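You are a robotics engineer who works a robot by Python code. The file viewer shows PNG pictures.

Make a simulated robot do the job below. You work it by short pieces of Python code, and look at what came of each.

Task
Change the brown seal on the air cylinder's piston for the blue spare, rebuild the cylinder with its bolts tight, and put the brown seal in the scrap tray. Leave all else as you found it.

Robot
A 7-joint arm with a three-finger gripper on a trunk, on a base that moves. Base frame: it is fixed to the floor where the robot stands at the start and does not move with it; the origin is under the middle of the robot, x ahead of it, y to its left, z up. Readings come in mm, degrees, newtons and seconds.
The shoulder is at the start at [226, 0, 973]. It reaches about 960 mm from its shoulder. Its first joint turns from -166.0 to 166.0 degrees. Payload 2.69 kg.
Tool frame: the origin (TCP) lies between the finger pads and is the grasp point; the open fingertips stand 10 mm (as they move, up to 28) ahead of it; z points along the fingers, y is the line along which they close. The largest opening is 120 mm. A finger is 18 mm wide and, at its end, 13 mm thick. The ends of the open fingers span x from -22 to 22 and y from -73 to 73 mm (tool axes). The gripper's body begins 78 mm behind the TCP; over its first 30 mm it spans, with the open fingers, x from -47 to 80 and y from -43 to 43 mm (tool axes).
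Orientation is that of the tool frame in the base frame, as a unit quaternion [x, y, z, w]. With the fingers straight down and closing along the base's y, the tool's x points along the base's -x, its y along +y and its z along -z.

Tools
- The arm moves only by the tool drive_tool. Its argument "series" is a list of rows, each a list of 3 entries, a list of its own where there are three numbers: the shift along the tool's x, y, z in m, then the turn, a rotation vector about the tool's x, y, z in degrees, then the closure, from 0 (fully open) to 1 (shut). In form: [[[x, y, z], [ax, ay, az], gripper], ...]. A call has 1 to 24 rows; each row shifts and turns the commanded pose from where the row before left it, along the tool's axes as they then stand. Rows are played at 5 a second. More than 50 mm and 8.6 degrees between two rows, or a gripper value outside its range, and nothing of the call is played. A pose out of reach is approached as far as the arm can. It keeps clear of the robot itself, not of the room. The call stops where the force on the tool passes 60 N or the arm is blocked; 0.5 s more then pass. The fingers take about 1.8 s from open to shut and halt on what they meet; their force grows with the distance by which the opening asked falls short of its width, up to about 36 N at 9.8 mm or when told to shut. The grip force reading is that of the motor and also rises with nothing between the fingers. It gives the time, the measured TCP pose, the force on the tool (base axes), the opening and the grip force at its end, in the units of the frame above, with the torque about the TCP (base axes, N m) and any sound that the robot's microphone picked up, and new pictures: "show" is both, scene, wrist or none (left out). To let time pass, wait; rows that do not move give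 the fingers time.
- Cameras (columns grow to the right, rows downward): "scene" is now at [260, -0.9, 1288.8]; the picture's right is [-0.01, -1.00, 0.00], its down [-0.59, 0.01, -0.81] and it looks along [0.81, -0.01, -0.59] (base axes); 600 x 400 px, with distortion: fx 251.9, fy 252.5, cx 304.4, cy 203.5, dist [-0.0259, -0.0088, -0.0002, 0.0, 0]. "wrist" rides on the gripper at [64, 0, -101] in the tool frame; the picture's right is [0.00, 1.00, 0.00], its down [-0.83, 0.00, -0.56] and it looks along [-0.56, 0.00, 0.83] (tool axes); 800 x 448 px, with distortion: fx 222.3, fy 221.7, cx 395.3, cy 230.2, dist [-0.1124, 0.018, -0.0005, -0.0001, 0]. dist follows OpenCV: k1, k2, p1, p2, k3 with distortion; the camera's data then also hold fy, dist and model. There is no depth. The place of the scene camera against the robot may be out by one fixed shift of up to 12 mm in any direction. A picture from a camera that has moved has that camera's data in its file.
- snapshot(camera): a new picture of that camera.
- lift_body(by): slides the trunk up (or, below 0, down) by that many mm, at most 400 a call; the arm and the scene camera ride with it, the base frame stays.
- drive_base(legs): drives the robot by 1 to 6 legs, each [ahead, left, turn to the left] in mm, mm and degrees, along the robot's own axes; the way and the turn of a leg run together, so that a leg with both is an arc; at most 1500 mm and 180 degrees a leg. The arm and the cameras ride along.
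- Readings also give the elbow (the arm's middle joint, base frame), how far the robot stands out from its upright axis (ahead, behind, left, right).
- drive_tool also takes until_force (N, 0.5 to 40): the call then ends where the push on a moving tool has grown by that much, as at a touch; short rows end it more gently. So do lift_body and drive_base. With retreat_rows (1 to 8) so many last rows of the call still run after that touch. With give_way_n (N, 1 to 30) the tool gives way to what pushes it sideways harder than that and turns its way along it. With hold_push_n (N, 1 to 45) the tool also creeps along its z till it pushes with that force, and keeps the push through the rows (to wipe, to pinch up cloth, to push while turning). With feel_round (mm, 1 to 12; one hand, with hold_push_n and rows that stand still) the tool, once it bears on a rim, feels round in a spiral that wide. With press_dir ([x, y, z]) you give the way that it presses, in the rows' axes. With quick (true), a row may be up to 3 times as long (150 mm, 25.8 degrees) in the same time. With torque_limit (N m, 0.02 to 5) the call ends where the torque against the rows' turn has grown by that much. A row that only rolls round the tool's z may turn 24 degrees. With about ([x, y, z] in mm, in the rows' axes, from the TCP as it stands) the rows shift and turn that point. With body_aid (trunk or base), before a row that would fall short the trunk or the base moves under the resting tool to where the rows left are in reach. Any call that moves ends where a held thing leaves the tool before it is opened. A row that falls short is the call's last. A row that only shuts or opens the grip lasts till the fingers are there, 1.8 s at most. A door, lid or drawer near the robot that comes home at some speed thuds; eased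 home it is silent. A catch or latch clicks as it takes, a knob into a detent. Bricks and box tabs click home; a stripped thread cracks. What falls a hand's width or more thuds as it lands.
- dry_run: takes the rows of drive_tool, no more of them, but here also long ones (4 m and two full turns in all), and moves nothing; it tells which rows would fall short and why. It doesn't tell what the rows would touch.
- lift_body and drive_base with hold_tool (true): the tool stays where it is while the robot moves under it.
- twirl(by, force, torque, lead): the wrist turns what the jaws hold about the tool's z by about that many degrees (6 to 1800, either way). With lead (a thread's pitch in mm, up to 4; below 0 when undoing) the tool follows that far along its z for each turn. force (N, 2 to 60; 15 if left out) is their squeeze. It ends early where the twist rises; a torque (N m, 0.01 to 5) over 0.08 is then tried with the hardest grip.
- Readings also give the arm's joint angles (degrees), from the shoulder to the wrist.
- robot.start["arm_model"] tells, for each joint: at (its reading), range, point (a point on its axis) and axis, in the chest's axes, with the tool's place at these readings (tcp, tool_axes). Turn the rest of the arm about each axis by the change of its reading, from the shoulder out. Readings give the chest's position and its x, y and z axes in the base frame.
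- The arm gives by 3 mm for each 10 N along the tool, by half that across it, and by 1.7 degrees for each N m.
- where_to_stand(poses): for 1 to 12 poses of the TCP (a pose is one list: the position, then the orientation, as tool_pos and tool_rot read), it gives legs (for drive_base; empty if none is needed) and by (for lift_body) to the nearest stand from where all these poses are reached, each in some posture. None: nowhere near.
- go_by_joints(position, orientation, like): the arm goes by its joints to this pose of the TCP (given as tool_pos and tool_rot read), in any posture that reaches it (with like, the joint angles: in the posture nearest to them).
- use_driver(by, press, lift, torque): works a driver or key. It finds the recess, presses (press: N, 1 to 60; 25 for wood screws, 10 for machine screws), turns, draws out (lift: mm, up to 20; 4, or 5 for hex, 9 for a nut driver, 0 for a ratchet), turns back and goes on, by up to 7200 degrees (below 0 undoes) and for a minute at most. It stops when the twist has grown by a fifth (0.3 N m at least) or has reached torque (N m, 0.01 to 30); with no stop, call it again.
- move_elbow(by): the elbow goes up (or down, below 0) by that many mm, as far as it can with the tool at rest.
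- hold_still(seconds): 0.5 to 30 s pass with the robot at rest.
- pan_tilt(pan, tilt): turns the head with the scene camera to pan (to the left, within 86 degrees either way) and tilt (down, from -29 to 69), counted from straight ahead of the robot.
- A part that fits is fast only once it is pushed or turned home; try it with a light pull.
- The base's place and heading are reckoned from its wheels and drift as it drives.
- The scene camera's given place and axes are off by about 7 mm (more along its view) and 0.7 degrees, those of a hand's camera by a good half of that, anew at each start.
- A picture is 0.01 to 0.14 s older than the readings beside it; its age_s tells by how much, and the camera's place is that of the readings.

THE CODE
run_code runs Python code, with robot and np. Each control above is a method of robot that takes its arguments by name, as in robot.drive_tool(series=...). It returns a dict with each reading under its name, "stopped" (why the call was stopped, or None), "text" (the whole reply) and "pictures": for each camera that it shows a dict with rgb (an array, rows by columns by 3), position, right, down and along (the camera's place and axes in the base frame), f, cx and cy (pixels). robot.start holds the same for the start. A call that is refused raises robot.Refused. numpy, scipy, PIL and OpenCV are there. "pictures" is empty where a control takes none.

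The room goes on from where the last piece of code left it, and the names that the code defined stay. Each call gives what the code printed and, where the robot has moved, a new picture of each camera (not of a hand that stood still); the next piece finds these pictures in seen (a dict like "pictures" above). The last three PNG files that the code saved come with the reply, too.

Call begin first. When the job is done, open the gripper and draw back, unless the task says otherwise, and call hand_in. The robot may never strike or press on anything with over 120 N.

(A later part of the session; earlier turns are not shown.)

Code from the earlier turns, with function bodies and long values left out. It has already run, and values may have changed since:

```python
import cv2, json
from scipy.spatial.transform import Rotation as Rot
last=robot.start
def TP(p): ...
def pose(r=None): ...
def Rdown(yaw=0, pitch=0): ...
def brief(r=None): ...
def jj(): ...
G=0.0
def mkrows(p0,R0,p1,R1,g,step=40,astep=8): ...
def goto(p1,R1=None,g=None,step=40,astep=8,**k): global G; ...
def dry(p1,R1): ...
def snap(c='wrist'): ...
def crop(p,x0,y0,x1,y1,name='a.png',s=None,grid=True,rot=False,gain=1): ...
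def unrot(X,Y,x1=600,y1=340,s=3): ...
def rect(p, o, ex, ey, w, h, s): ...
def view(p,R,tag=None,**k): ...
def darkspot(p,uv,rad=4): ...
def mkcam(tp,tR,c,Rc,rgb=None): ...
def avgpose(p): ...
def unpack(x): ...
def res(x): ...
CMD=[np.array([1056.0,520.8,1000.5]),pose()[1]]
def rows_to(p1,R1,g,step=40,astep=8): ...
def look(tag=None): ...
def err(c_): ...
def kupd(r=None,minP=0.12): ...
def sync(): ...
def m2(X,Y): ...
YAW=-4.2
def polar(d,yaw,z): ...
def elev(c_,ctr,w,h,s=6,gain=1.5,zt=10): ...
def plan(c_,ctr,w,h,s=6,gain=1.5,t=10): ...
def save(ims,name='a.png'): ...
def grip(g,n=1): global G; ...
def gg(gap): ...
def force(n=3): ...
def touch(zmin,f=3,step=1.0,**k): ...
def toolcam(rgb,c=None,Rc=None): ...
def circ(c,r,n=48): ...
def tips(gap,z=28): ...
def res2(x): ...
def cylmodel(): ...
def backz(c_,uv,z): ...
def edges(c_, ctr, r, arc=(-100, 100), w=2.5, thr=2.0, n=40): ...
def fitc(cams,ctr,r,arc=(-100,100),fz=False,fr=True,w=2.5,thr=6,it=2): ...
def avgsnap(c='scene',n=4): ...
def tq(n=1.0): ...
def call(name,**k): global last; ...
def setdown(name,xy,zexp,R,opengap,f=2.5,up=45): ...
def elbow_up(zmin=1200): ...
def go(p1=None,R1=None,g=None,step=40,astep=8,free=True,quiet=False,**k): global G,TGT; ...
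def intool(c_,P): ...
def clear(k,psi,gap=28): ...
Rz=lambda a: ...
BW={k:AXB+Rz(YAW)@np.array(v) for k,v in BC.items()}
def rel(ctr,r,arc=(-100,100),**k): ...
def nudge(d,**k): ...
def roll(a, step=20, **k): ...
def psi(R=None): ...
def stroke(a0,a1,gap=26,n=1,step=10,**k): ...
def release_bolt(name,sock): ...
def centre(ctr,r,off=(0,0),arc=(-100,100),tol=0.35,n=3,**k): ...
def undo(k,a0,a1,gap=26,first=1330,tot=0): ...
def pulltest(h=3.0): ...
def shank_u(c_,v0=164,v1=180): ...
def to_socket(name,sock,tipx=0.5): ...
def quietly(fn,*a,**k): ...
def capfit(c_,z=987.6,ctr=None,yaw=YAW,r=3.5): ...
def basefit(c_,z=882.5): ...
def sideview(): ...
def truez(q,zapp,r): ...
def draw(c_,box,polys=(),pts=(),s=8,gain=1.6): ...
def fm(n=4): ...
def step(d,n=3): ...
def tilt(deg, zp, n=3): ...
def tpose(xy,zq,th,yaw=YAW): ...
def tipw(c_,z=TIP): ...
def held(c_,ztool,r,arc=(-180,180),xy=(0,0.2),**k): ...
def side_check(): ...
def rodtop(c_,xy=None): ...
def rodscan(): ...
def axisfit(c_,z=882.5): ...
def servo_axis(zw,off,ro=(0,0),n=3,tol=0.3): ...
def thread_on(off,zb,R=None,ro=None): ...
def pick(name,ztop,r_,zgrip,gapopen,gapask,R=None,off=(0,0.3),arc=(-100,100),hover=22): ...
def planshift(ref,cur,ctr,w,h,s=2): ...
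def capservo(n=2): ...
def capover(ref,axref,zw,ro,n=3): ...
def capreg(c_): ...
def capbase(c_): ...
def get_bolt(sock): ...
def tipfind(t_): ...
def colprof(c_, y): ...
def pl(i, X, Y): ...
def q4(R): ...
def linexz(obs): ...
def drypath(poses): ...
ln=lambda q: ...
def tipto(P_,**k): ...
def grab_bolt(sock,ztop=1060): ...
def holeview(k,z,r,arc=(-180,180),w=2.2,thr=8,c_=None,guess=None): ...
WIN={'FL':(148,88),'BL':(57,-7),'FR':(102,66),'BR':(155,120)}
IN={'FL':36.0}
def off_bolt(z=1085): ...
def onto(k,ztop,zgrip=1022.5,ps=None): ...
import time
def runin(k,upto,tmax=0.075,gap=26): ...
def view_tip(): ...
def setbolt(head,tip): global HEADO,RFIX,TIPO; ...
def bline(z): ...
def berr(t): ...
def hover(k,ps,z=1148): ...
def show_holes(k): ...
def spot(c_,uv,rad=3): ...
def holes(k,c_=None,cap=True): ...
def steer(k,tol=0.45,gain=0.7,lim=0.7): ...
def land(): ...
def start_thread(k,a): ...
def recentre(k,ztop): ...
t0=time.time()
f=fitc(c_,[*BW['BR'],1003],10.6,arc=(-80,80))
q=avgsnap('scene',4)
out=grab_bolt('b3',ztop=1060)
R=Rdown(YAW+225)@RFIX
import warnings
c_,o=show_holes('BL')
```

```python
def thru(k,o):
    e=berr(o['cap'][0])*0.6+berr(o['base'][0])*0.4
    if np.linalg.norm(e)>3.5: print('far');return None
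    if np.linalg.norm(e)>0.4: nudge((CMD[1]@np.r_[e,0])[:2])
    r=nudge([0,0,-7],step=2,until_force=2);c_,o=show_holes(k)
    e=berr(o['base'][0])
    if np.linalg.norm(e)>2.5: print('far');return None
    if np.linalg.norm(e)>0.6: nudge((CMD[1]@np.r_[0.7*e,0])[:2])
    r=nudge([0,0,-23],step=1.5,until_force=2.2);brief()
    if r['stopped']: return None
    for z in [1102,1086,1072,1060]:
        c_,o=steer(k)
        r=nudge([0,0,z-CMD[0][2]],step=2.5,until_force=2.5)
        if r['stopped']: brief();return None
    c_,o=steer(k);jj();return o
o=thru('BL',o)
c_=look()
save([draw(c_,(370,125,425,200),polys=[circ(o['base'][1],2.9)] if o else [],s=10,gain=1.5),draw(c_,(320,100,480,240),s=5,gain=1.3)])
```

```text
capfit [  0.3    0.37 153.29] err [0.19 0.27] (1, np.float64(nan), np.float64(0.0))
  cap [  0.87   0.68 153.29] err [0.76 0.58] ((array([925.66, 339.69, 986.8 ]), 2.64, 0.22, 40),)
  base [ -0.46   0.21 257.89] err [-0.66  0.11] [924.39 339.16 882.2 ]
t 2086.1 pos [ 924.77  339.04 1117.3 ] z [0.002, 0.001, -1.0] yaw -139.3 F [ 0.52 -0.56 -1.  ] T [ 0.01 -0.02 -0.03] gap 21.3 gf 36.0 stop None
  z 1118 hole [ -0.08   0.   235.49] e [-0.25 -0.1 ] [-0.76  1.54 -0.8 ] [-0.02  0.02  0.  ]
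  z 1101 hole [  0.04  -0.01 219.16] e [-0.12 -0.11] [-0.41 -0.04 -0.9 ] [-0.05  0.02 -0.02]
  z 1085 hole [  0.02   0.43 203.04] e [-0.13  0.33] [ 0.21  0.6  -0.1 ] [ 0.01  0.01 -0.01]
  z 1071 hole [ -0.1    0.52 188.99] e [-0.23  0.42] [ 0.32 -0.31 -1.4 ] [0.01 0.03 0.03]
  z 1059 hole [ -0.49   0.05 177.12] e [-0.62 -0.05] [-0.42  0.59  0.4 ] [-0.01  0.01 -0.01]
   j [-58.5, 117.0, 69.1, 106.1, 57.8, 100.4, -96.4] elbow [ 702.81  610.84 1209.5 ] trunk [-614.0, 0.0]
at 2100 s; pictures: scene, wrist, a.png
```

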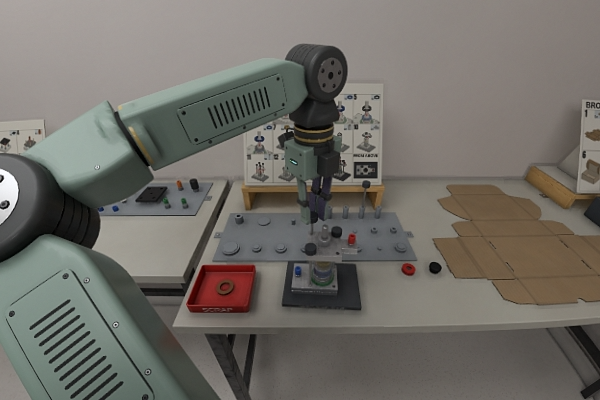

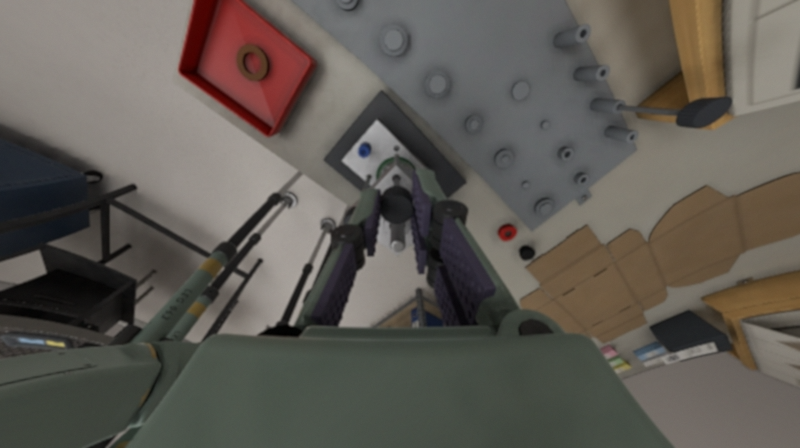

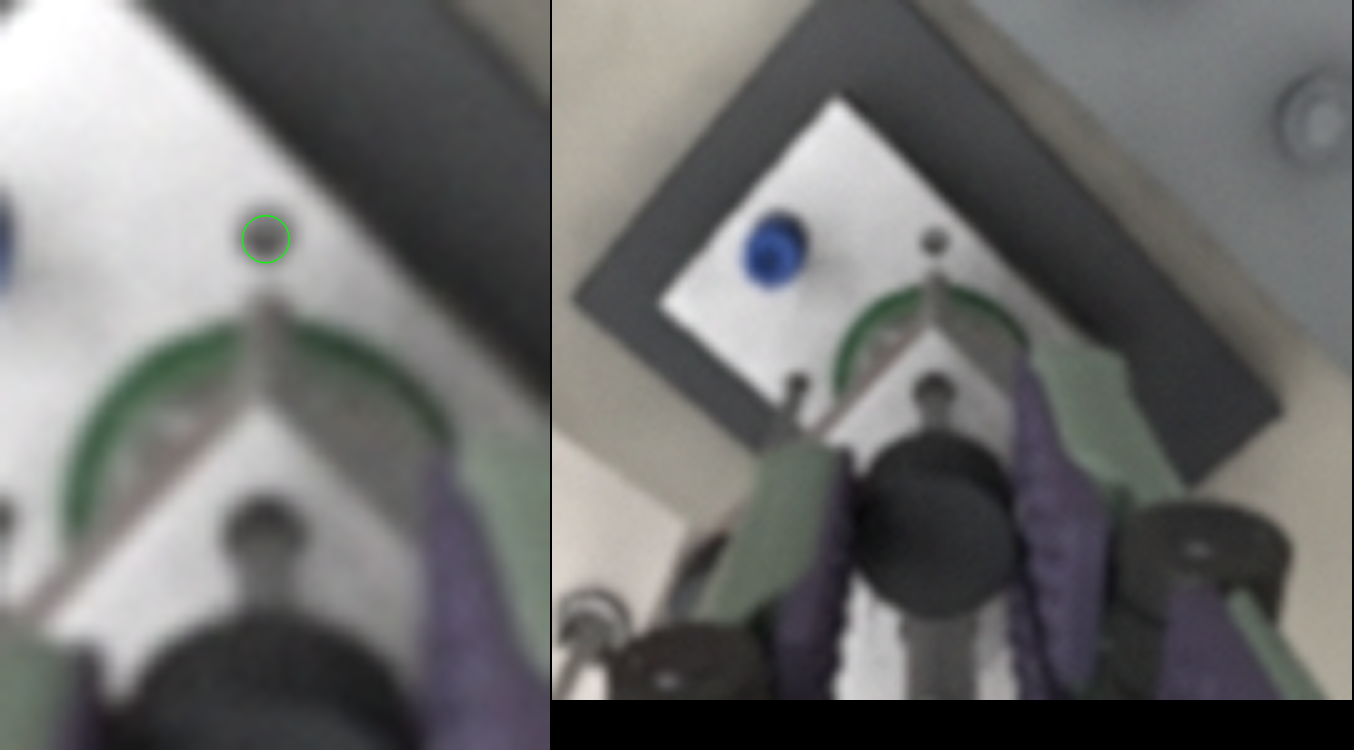

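```python
WIN['BL']=(270,213)
ok=land();c_=look();print(c_['tp'],CMD[0])
ims=[draw(c_,(370,125,425,200),s=10,gain=1.5)]
if ok and c_['tp'][2]<1025.6 and start_thread('BL',11):
    c_,f,t=recentre('BL',1006.2)
    for a in [252,261,270,241,222,213]:
        r=roll(a-psi(),step=5);F,M=fm(2);print(a,F,M,last['joint angles'][6])
        if np.linalg.norm(F)>2.5: break
    ims.append(draw(look(),(320,100,480,290),s=4,gain=1.3))
save(ims);brief();jj()
```

```text
t 2103.2 pos [ 925.02  337.43 1030.9 ] z [-0.002, -0.001, -1.0] yaw -139.3 F [-0.39  0.81 -1.2 ] T [ 0.01 -0.01  0.02] gap 21.3 gf 35.4 stop None
[ 0.53  0.29 -0.9 ] [-0.03  0.01  0.03] [ 923.73  338.67 1030.2 ]
[ 0.38 -0.18 -0.1 ] [ 0.02 -0.06 -0.03] [ 924.96  338.79 1029.8 ]
[-0.01  0.32 -0.5 ] [ 0.01 -0.04 -0.01] [ 924.82  338.   1027.3 ]
[ 1.98  0.7  -0.4 ] [ 0.03 -0.12 -0.02] [ 924.45  337.23 1026.9 ]
[ 0.1  -0.28  0.2 ] [ 0.03 -0.09 -0.02] [ 923.95  338.96 1025.4 ]
[-0.2  -0.92  0.  ] [ 0.01 -0.06 -0.02] [ 923.95  338.96 1025.4 ]
[7.12 1.46 2.3 ] [ 0.11 -0.08 -0.01] [ 927.24  338.64 1025.3 ]
[ 926.24  339.79 1025.68] [ 923.99  338.09 1024.  ]
t 2109.9 pos [ 927.24  338.64 1025.3 ] z [0.006, 0.001, -1.0] yaw -139.2 F [6.32 1.92 1.6 ] T [ 0.08 -0.1   0.  ] gap 21.3 gf 35.4 stop None
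   j [-59.1, 114.9, 71.8, 109.8, 60.6, 97.0, -97.4] elbow [ 702.34  619.05 1200.7 ] trunk [-614.0, 0.0]
at 2110 s; pictures: scene, wrist, a.png
```

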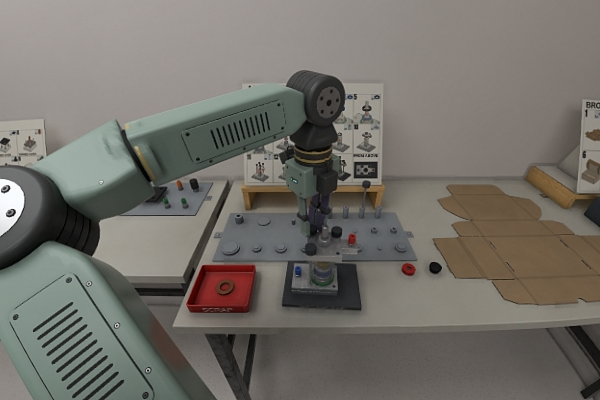

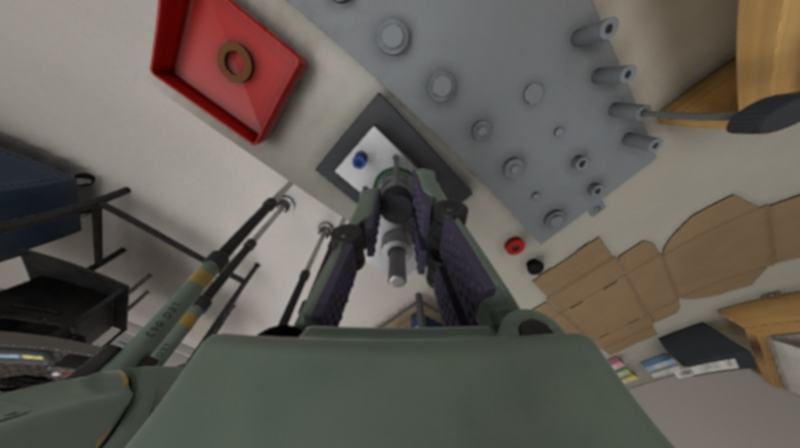

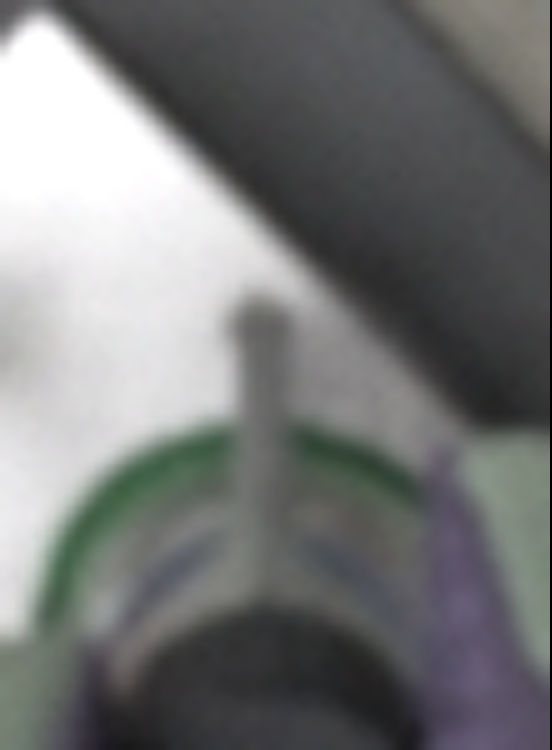

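```python
print(step([1.6,0.5,0]))
F,M=fm(3)
for i in range(3):
    if F[2]>2: break
    F,M,p=step([0,0,-0.7]);print(F,M,p)
ims=[]
if start_thread('BL',11):
    c_,f,t=recentre('BL',1006.2)
    for a in [252,261,270,241,222,213]:
        r=roll(a-psi(),step=5);F,M=fm(2);print(a,F,M,last['joint angles'][6])
        if a in (270,213): ims.append(draw(look(),(320,100,480,290),s=4,gain=1.3))
        if np.linalg.norm(F)>2.5: break
    save(ims)
brief();jj()
```

```text
(array([3.37, 2.47, 2.1 ]), array([ 0.05, -0.1 ,  0.04]), array([ 927.28,  338.55, 1025.3 ]))
(array([0.5 , 0.07, 2.7 ]), array([ 0.02, -0.03,  0.04]))
214.00179363308553 [ 0.22 -0.03  3.6 ] [0.03 0.   0.02] [ 927.4   338.49 1025.2 ]
  centre (array([ 925.78,  337.81, 1006.2 ]), 10.46, 0.11, 32) tool [-0.48 -0.14 15.46]
  centre (array([ 925.71,  337.66, 1006.2 ]), 10.43, 0.1, 33) tool [-0.56 -0.1  15.42]
  centre (array([ 925.76,  338.48, 1006.2 ]), 10.38, 0.07, 33) tool [-0.63  0.69 16.18]
252 [1.05 1.22 0.1 ] [-0.02 -0.01 -0.02] -125.0
261 [-0.57  0.12 -0.1 ] [ 0.01 -0.01 -0.01] -134.0
270 [-0.07  0.19 -0.1 ] [-0.03 -0.02 -0.01] -142.0
241 [-1.26 -0.02  0.8 ] [-0.01 -0.03  0.02] -115.8
222 [-1.16 -0.31  0.3 ] [-0.02  0.02  0.01] -98.3
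213 [0.04 1.08 0.1 ] [ 0.   -0.01  0.  ] -89.9
t 2130.1 pos [ 925.51  338.14 1022.7 ] z [0.0, 0.0, -1.0] yaw -151.0 F [-0.6   0.21  0.3 ] T [0.02 0.01 0.01] gap 25.9 gf 0.0 stop None
   j [-55.6, 106.2, 66.9, 110.0, 66.2, 105.0, -89.9] elbow [ 728.49  624.6  1150.5 ] trunk [-614.0, 0.0]
at 2130 s; pictures: scene, wrist, a.png
```

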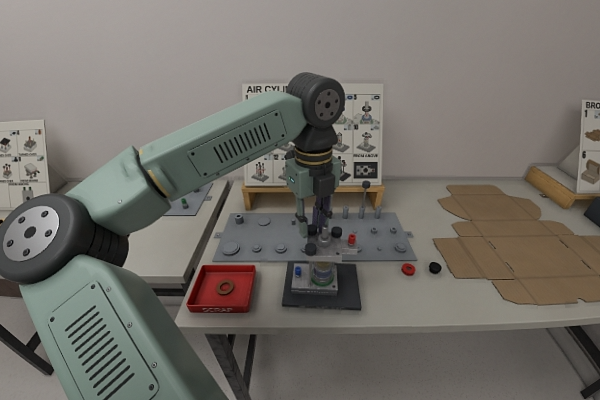

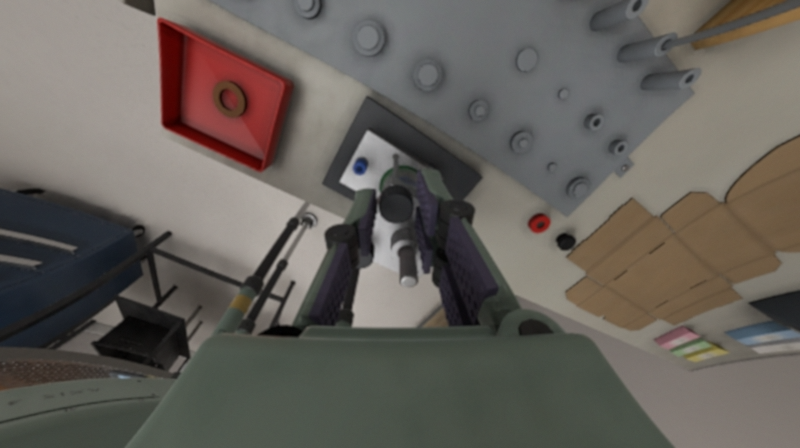

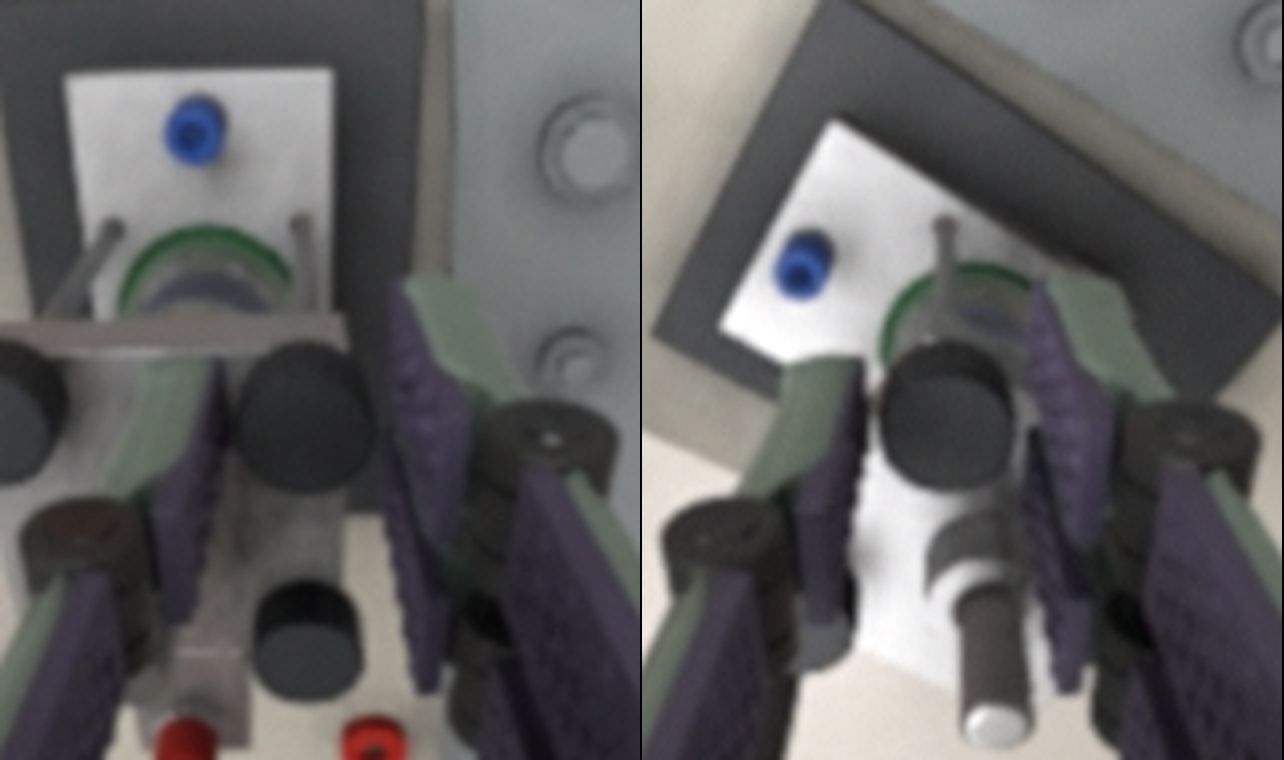

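```python
ok=runin('BL',360)
if ok:
    f=pulltest(2.0);print('pull',f)
    if f<-3:
        ok=runin('BL',1270)
grip(gg(26));roll(240-psi());c_=look();f=fitc(c_,[*CMD[0][:2],1003],10.6,arc=(-80,80));print(f,intool(c_,f[0]),IN)
brief();jj()
q=avgsnap('scene',4)
save([draw(c_,(340,125,455,260),s=6,gain=1.5),cv2.resize(np.clip(q['rgb'][215:300,285:365]*1.3,0,255).astype(np.uint8),None,fx=9,fy=9,interpolation=cv2.INTER_CUBIC)])
```

```text
[(68, 0.04, -0.6, 3.8, 20.9), (125, -0.01, 0.0, 0.9, 21.0), (182, 0.0, 1.3, 1.1, 20.8), (239, 0.02, -0.1, 1.4, 21.0), (296, 0.0, -0.2, 0.6, 21.4), (353, 0.04, 0.7, 0.3, 20.9)]
pull -5.2
[(410, 0.01, -0.4, 4.8, 21.3), (467, 0.02, 0.2, 3.4, 21.3), (524, 0.03, -0.3, 1.9, 21.4), (581, -0.02, -3.5, 1.5, 20.7), (638, 0.03, 0.5, 0.2, 21.0), (695, 0.01, -0.8, 1.1, 20.7), (752, 0.0, 0.3, 2.7, 21.0), (809, 0.02, -0.8, 1.1, 21.3), (866, 0.01, 0.1, 0.5, 21.3), (923, 0.01, -0.4, 2.6, 21.2), (980, 0.05, 0.9, 1.2, 21.0), (1037, 0.01, 0.3, 1.1, 21.4), (1094, 0.04, -0.2, 1.3, 21.4), (1151, 0.02, 0.4, 0.2, 21.0), (1208, 0.04, 0.5, 0.8, 20.7), (1265, 0.03, -0.2, 1.0, 20.9)]
(array([ 924.35,  339.32, 1003.  ]), 10.55, 0.08, 39) [ 0.58  0.04 19.92] {'FL': np.float64(1236.0), 'BR': np.float64(1240.0), 'BL': np.float64(1265.0)}
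t 2224.9 pos [ 924.18  338.62 1022.2 ] z [0.003, 0.002, -1.0] yaw -124.2 F [ 0.63  0.01 -0.8 ] T [-0.02  0.02 -0.01] gap 25.9 gf 0.0 stop None
   j [-57.9, 112.0, 70.4, 110.0, 62.6, 99.4, -114.1] elbow [ 709.45  622.63 1186.3 ] trunk [-614.0, -1.0]
at 2225 s; pictures: scene, wrist, a.png
```

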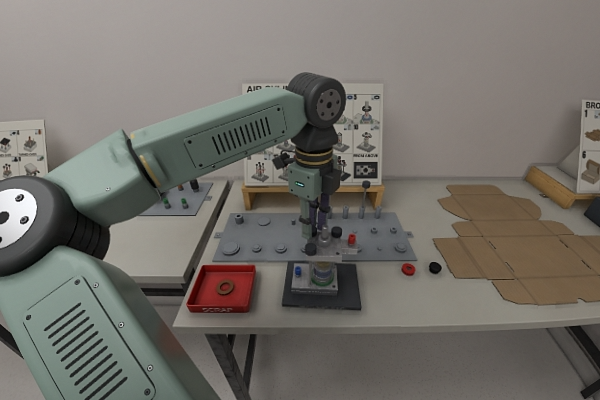

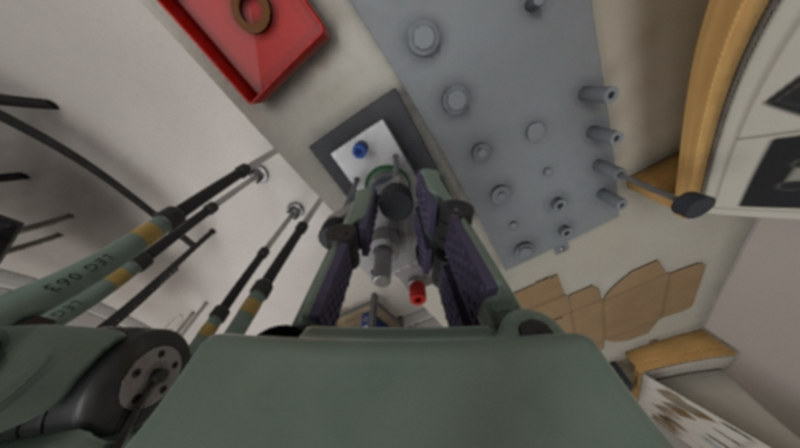

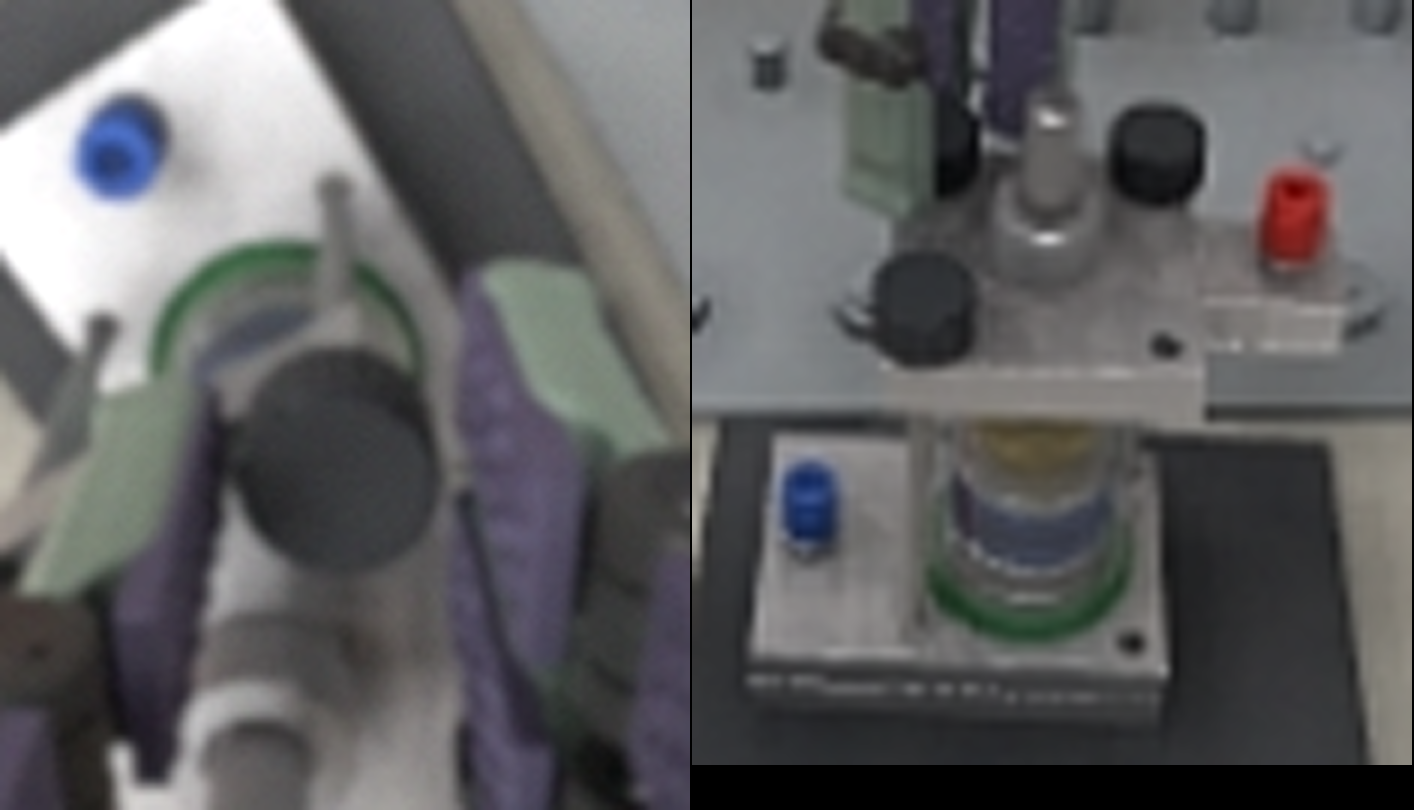

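```python
r=off_bolt(1085)
go([960,320,1090],Rdown(150));go([995,270,1090],Rdown(75));go([1030,220,1085],Rdown(0));jj()
out=grab_bolt('b2',ztop=1059);jj()
if out:
    c_,zg=out;print(zg,c_['tp']);ims=[draw(c_,(365,125,430,235),s=6,gain=1.7)]
    if c_['tp'][2]-zg>56:
        t_=view_tip()
        if t_: ims.append(draw(t_,(370,125,425,235),s=6,gain=1.5))
    save(ims);brief();jj()
```

```text
j [-26.4, 111.1, 71.6, 76.2, 72.3, 112.0, 123.2] elbow [ 819.31  475.68 1176.6 ] trunk [-614.0, -1.0]
head [array([1144.66,  176.17,  981.5 ]), array([1145.41,  175.22,  981.5 ])] (10.48, 0.08, 40) lean deg [-0.25 -0.31]
  centre (array([1146.54,  176.47,  981.5 ]), 10.58, 0.14, 40) tool [-0.18  0.12 17.34]
grip 21.0 [0.22 0.29 0.8 ] [ 0.   -0.03  0.  ]
t 2247.7 pos [1145.17  174.69 1057.7 ] z [0.005, 0.005, -1.0] yaw 0.0 F [ 0.63  0.01 -0.2 ] T [-0.01  0.01  0.02] gap 21.0 gf 35.9 stop None
   j [-1.9, 110.4, 83.7, 33.8, 83.7, 110.3, 145.8] elbow [ 849.18  335.3  1169.5 ] trunk [-614.0, -1.0]
999.2 [1144.58  175.06 1058.42]
tip px 395.0198109469633 153.6031976744186 tool [ -0.25  -1.15 141.5 ] head [-0.4   0.12 17.  ]
t 2255.1 pos [ 882.48  494.12 1098.8 ] z [0.0, 0.0, -1.0] yaw 0.2 F [ 0.14 -0.69 -1.1 ] T [ 0.01 -0.01 -0.01] gap 21.0 gf 35.5 stop None
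   j [-77.7, 110.7, 58.8, 104.7, 59.9, 112.3, 141.0] elbow [ 610.93  677.39 1181.3 ] trunk [-614.0, -1.0]
at 2255 s; pictures: scene, wrist, a.png
```

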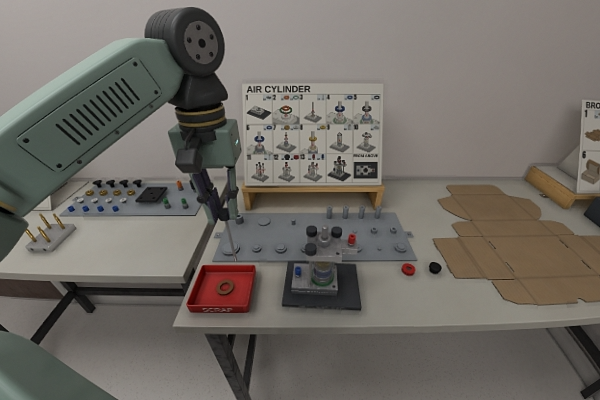

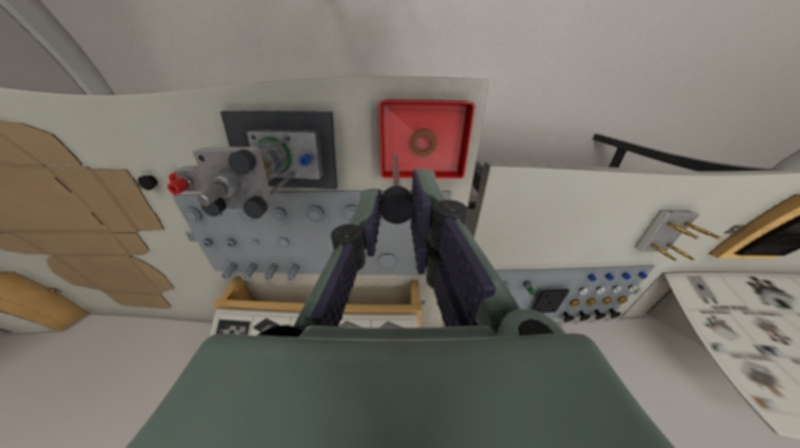

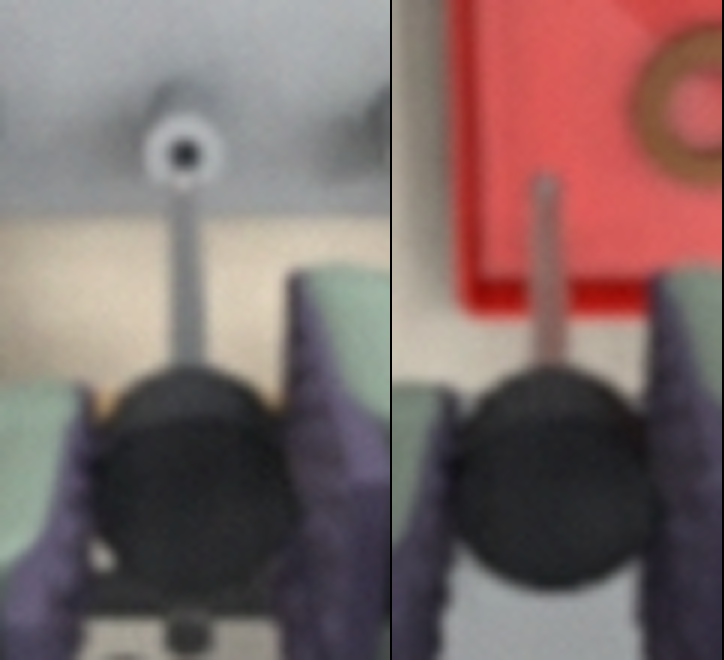

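```python
setbolt([-0.1,0.15],[-0.4,-1.15])
R=Rdown(YAW+85)@RFIX
path=[([845,420,1140],Rdown(40)),([830,340,1148],R),([835,288,1148],R)]
p,R0=CMD[0],CMD[1];rows=[]
for p1,R1 in path+[([*BW['FR'],1148],R)]:
    p1=np.array(p1,float);rows+=mkrows(p,R0,p1,R1,G,400,100);p,R0=p1,R1
txt=robot.dry_run(series=rows)['text'];print(txt)
if 'every row' in txt:
    for p1,R1 in path: go(p1,R1,step=25)
    elbow_up(1200);jj()
    hover('FR',85);brief();jj()
    c_,o=show_holes('FR')
    save([draw(c_,(370,125,425,200),polys=[circ(o['cap'][1][0],o['cap'][1][1]),circ(o['base'][1],2.9)],s=10,gain=1.3),draw(c_,(320,100,480,240),s=5,gain=1.3)])
```

```text
every row is in reach
   j [-57.4, 122.7, 54.1, 107.4, 45.2, 108.2, 31.0] elbow [ 690.73  590.12 1250.4 ] trunk [-614.0, -1.0]
t 2260.8 pos [ 869.47  290.29 1148.4 ] z [-0.01, -0.002, -1.0] yaw 80.7 F [ 0.94  0.65 -0.3 ] T [-0.02  0.02  0.  ] gap 21.0 gf 35.8 stop None
   j [-54.3, 122.4, 58.0, 102.4, 48.5, 108.9, 34.6] elbow [ 701.2   581.84 1244.3 ] trunk [-614.0, -1.0]
  capfit [ -0.5   -1.91 161.69] err [-0.05 -0.56] (1, np.float64(nan), np.float64(0.0))
  cap [ -0.45  -1.94 161.69] err [-0.01 -0.58] ((array([870.41, 290.53, 986.8 ]), 3.13, 0.21, 40),)
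  base [ -1.39  -5.13 266.27] err [-0.69 -2.69] [872.89 290.77 882.2 ]
at 2261 s; pictures: scene, wrist, a.png
```

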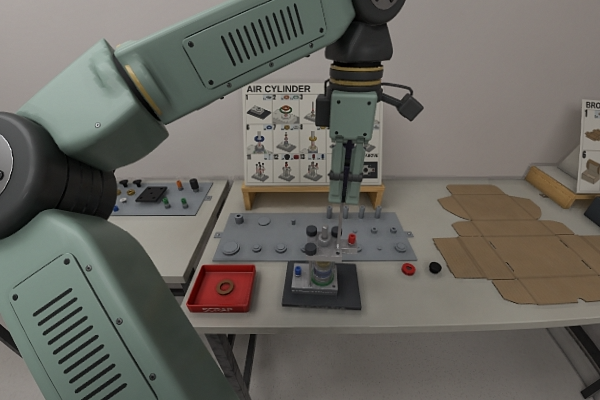

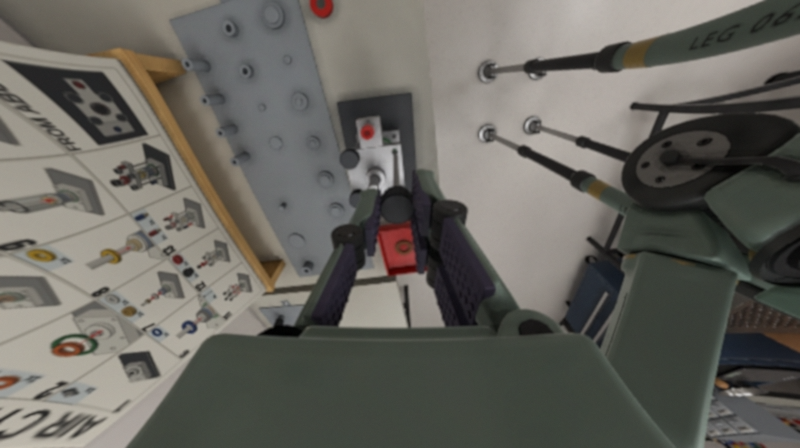

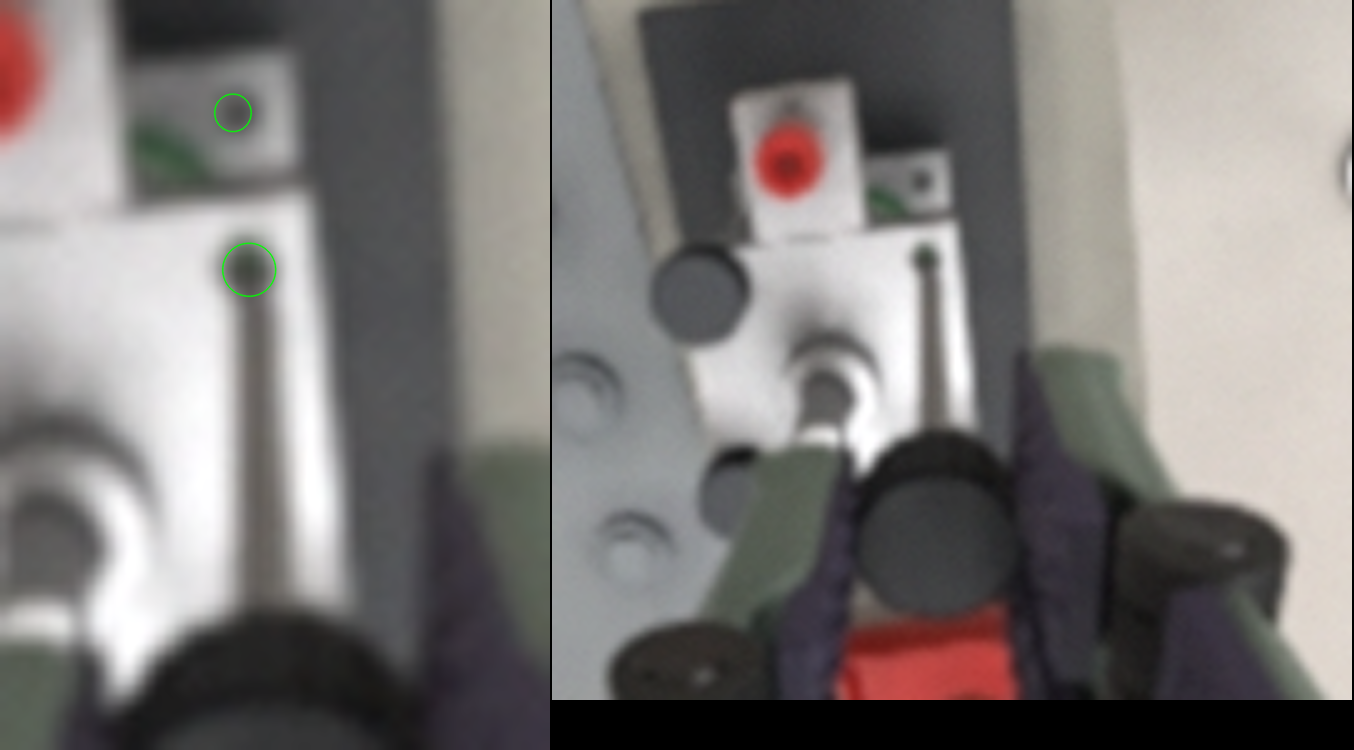

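```python
def spot(c_,uv,rad=4):
    g=cv2.GaussianBlur(c_['rgb'].astype(np.float32).mean(2),(0,0),0.6)
    u,v=int(round(uv[0])),int(round(uv[1]));w=g[v-3:v+4,u-rad:u+rad+1];iy,ix=np.unravel_index(w.argmin(),w.shape);u+=ix-rad;v+=iy-3
    w=g[v-3:v+4,u-3:u+4];lo=w[3,3];hi=np.percentile(w,80);ww=np.maximum(lo+0.55*(hi-lo)-w,0);yy,xx=np.mgrid[v-3:v+4,u-3:u+4]
    return np.array([(ww*xx).sum(),(ww*yy).sum()])/ww.sum()
c_,o=show_holes('FR')
d=berr(o['base'][0])-berr(o['cap'][0]);print(d)
al=np.clip(-0.8*d[1]/104.6,-0.012,0.012)
R=CMD[1]@Rot.from_rotvec([al,0,0]).as_matrix();pc=np.array([0,0,161.]);e=berr(o['cap'][0])
go(CMD[0]+CMD[1]@(pc+np.r_[e,0])-R@pc,R,free=False)
c_,o=show_holes('FR');brief()
save([draw(c_,(370,125,425,200),polys=[circ(o['cap'][1][0],o['cap'][1][1]),circ(o['base'][1],2.9)],s=10,gain=1.3)])
```

```text
capfit [ -0.44  -1.94 161.69] err [ 0.01 -0.58] (1, np.float64(nan), np.float64(0.0))
  cap [ -0.46  -1.92 161.69] err [-0.01 -0.57] ((array([870.12, 290.5 , 986.8 ]), 3.13, 0.21, 40),)
  base [ -1.28  -4.89 266.27] err [-0.59 -2.45] [872.2  290.65 882.2 ]
[-0.58 -1.88]
  capfit [  0.08  -1.79 159.6 ] err [ 0.53 -0.46] (1, np.float64(nan), np.float64(0.0))
  cap [  0.08  -1.8  159.6 ] err [ 0.52 -0.47] ((array([870.15, 289.93, 986.8 ]), 3.14, 0.18, 40),)
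  base [ -0.99  -3.2  264.2 ] err [-0.3  -0.78] [871.58 290.55 882.2 ]
t 2262.8 pos [ 868.54  289.64 1146.9 ] z [-0.001, -0.002, -1.0] yaw 80.5 F [0.22 0.29 0.1 ] T [-0.    0.01 -0.02] gap 21.0 gf 35.8 stop None
at 2263 s; pictures: scene, wrist, a.png
```

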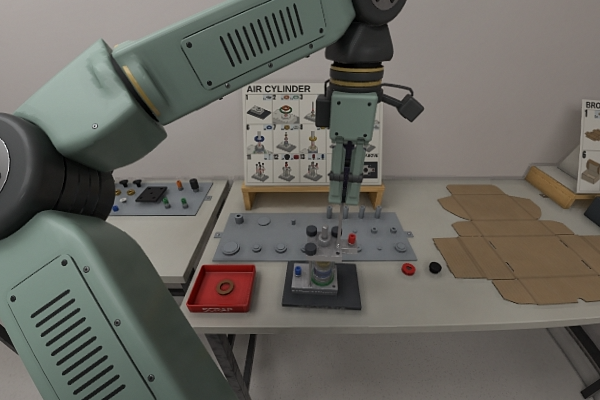

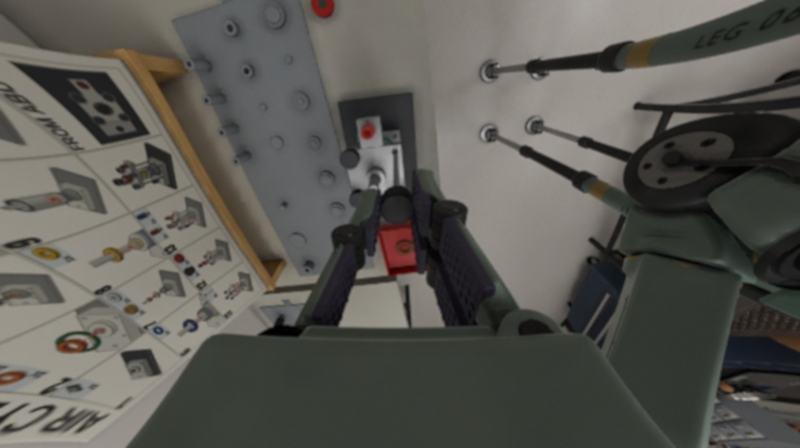

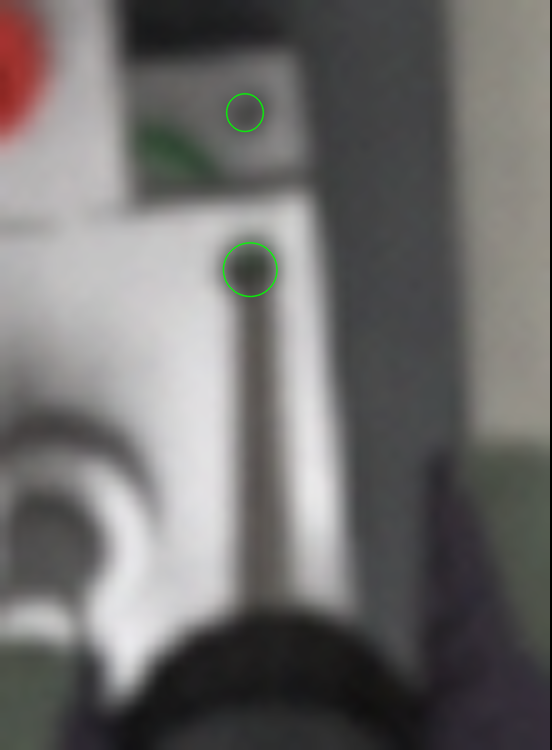

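```python
o=thru('FR',o)
c_=look()
save([draw(c_,(370,125,425,200),polys=[circ(o['base'][1],2.9)] if o else [],s=10,gain=1.5),draw(c_,(320,100,480,240),s=5,gain=1.3)])
```

```text
capfit [  0.13  -1.71 154.48] err [ 0.56 -0.43] (1, np.float64(nan), np.float64(0.0))
  cap [  0.13  -1.78 154.48] err [ 0.56 -0.5 ] ((array([870.41, 289.71, 986.8 ]), 3.05, 0.18, 40),)
  base [ -1.22  -2.67 259.07] err [-0.54 -0.3 ] [871.45 290.7  882.2 ]
t 2268.5 pos [ 870.24  289.6  1118.7 ] z [-0.001, -0.002, -1.0] yaw 80.5 F [-0.44  0.06 -1.  ] T [-0.03  0.02  0.02] gap 21.0 gf 35.9 stop None
  z 1119 hole [ -1.81  -2.36 237.2 ] e [-1.18 -0.22] [ 1.04  0.37 -0.5 ] [ 0.   -0.01  0.01]
  z 1103 hole [  0.18  -1.8  220.51] e [0.77 0.17] [0.28 0.42 0.1 ] [ 0.02  0.02 -0.03]
  z 1087 hole [ -0.16  -1.76 204.99] e [0.4  0.05] [ 0.4   0.67 -0.8 ] [-0.01  0.03 -0.01]
  z 1073 hole [ -0.43  -1.43 190.43] e [0.08 0.23] [-0.84 -0.62 -0.3 ] [-0.02  0.    0.01]
  z 1061 hole [ -0.32  -1.06 178.55] e [0.16 0.47] [ 0.33  0.86 -0.4 ] [-0.01 -0.    0.01]
   j [-56.2, 116.1, 63.2, 114.6, 54.6, 100.6, 31.3] elbow [ 711.23  603.53 1210.1 ] trunk [-614.0, -1.0]
at 2283 s; pictures: scene, wrist, a.png
```

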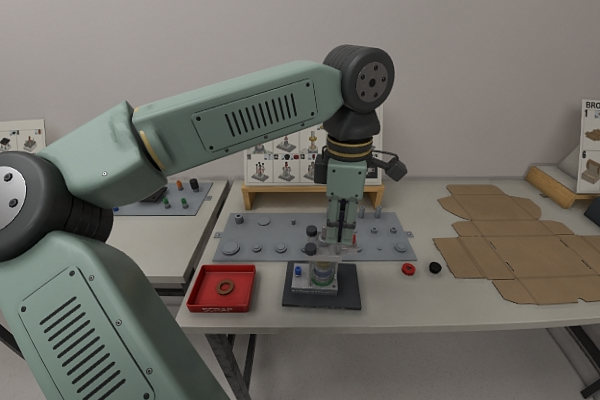

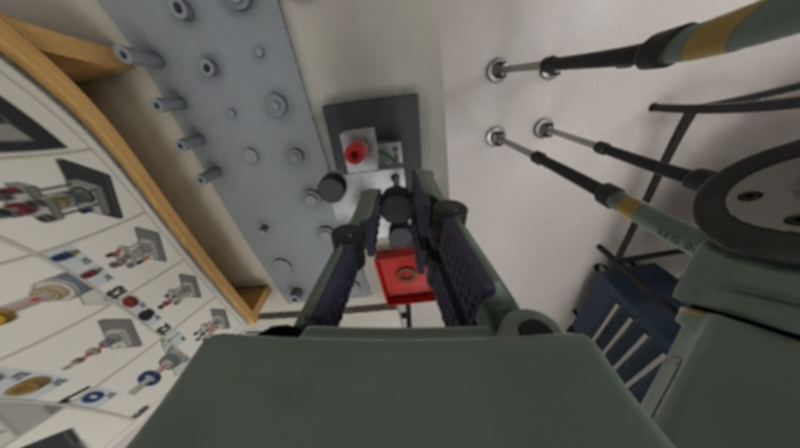

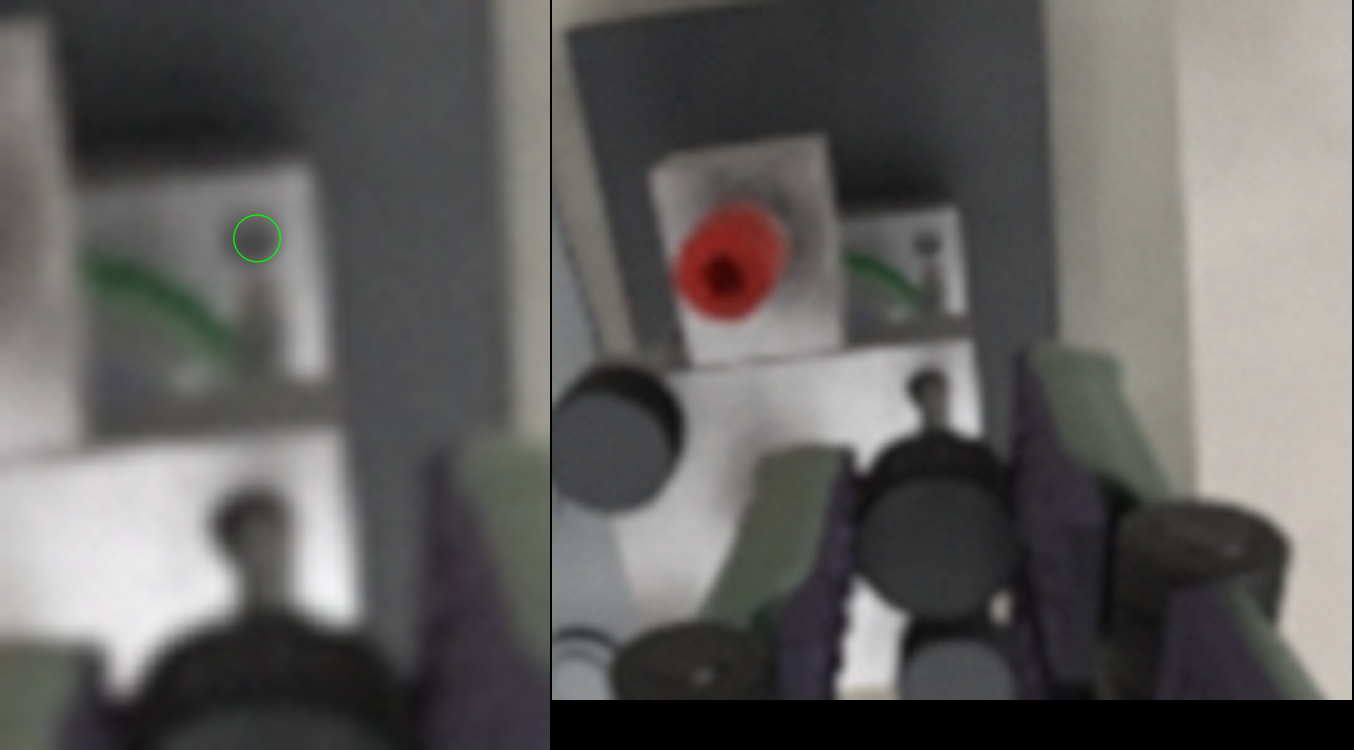

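```python
nudge((CMD[1]@np.r_[0,-0.5,0])[:2])
ok=land();c_=look();print(c_['tp'],CMD[0]);jj()
save([draw(c_,(370,125,425,200),s=10,gain=1.5),draw(c_,(320,100,480,240),s=5,gain=1.3)])
```

```text
t 2287.0 pos [ 870.43  289.67 1031.8 ] z [-0.001, -0.002, -1.0] yaw 80.5 F [ 0.44 -0.06 -0.5 ] T [ 0.03 -0.01  0.  ] gap 21.0 gf 35.9 stop None
[-0.13  0.06 -1.9 ] [-0.05 -0.02 -0.01] [ 869.92  289.91 1031.1 ]
[-0.6  -0.11 -0.3 ] [0.   0.   0.02] [ 869.82  290.2  1029.4 ]
[ 0.97 -0.93 -0.9 ] [-0.04  0.05 -0.01] [ 869.95  290.14 1029.4 ]
[-0.56 -0.52 -0.9 ] [ 0.02 -0.    0.  ] [ 870.59  289.52 1029.  ]
[-0.26  0.12  0.8 ] [-0.01  0.02 -0.02] [ 869.2   289.87 1027.1 ]
[ 0.54 -0.02 -0.6 ] [0.04 0.01 0.  ] [ 870.51  290.65 1025.5 ]
[ 0.35 -1.89 -1.3 ] [ 0.03 -0.04  0.01] [ 870.64  290.28 1025.2 ]
[ 0.34 -4.55 -1.6 ] [-0.08  0.    0.02] [ 871.24  288.9  1024.6 ]
[ 870.63  290.04 1024.67] [ 869.63  290.02 1023.  ]
   j [-56.4, 113.7, 66.5, 118.3, 57.8, 97.2, 30.3] elbow [ 714.36  612.07 1194.1 ] trunk [-614.0, -1.0]
at 2295 s; pictures: scene, wrist, a.png
```

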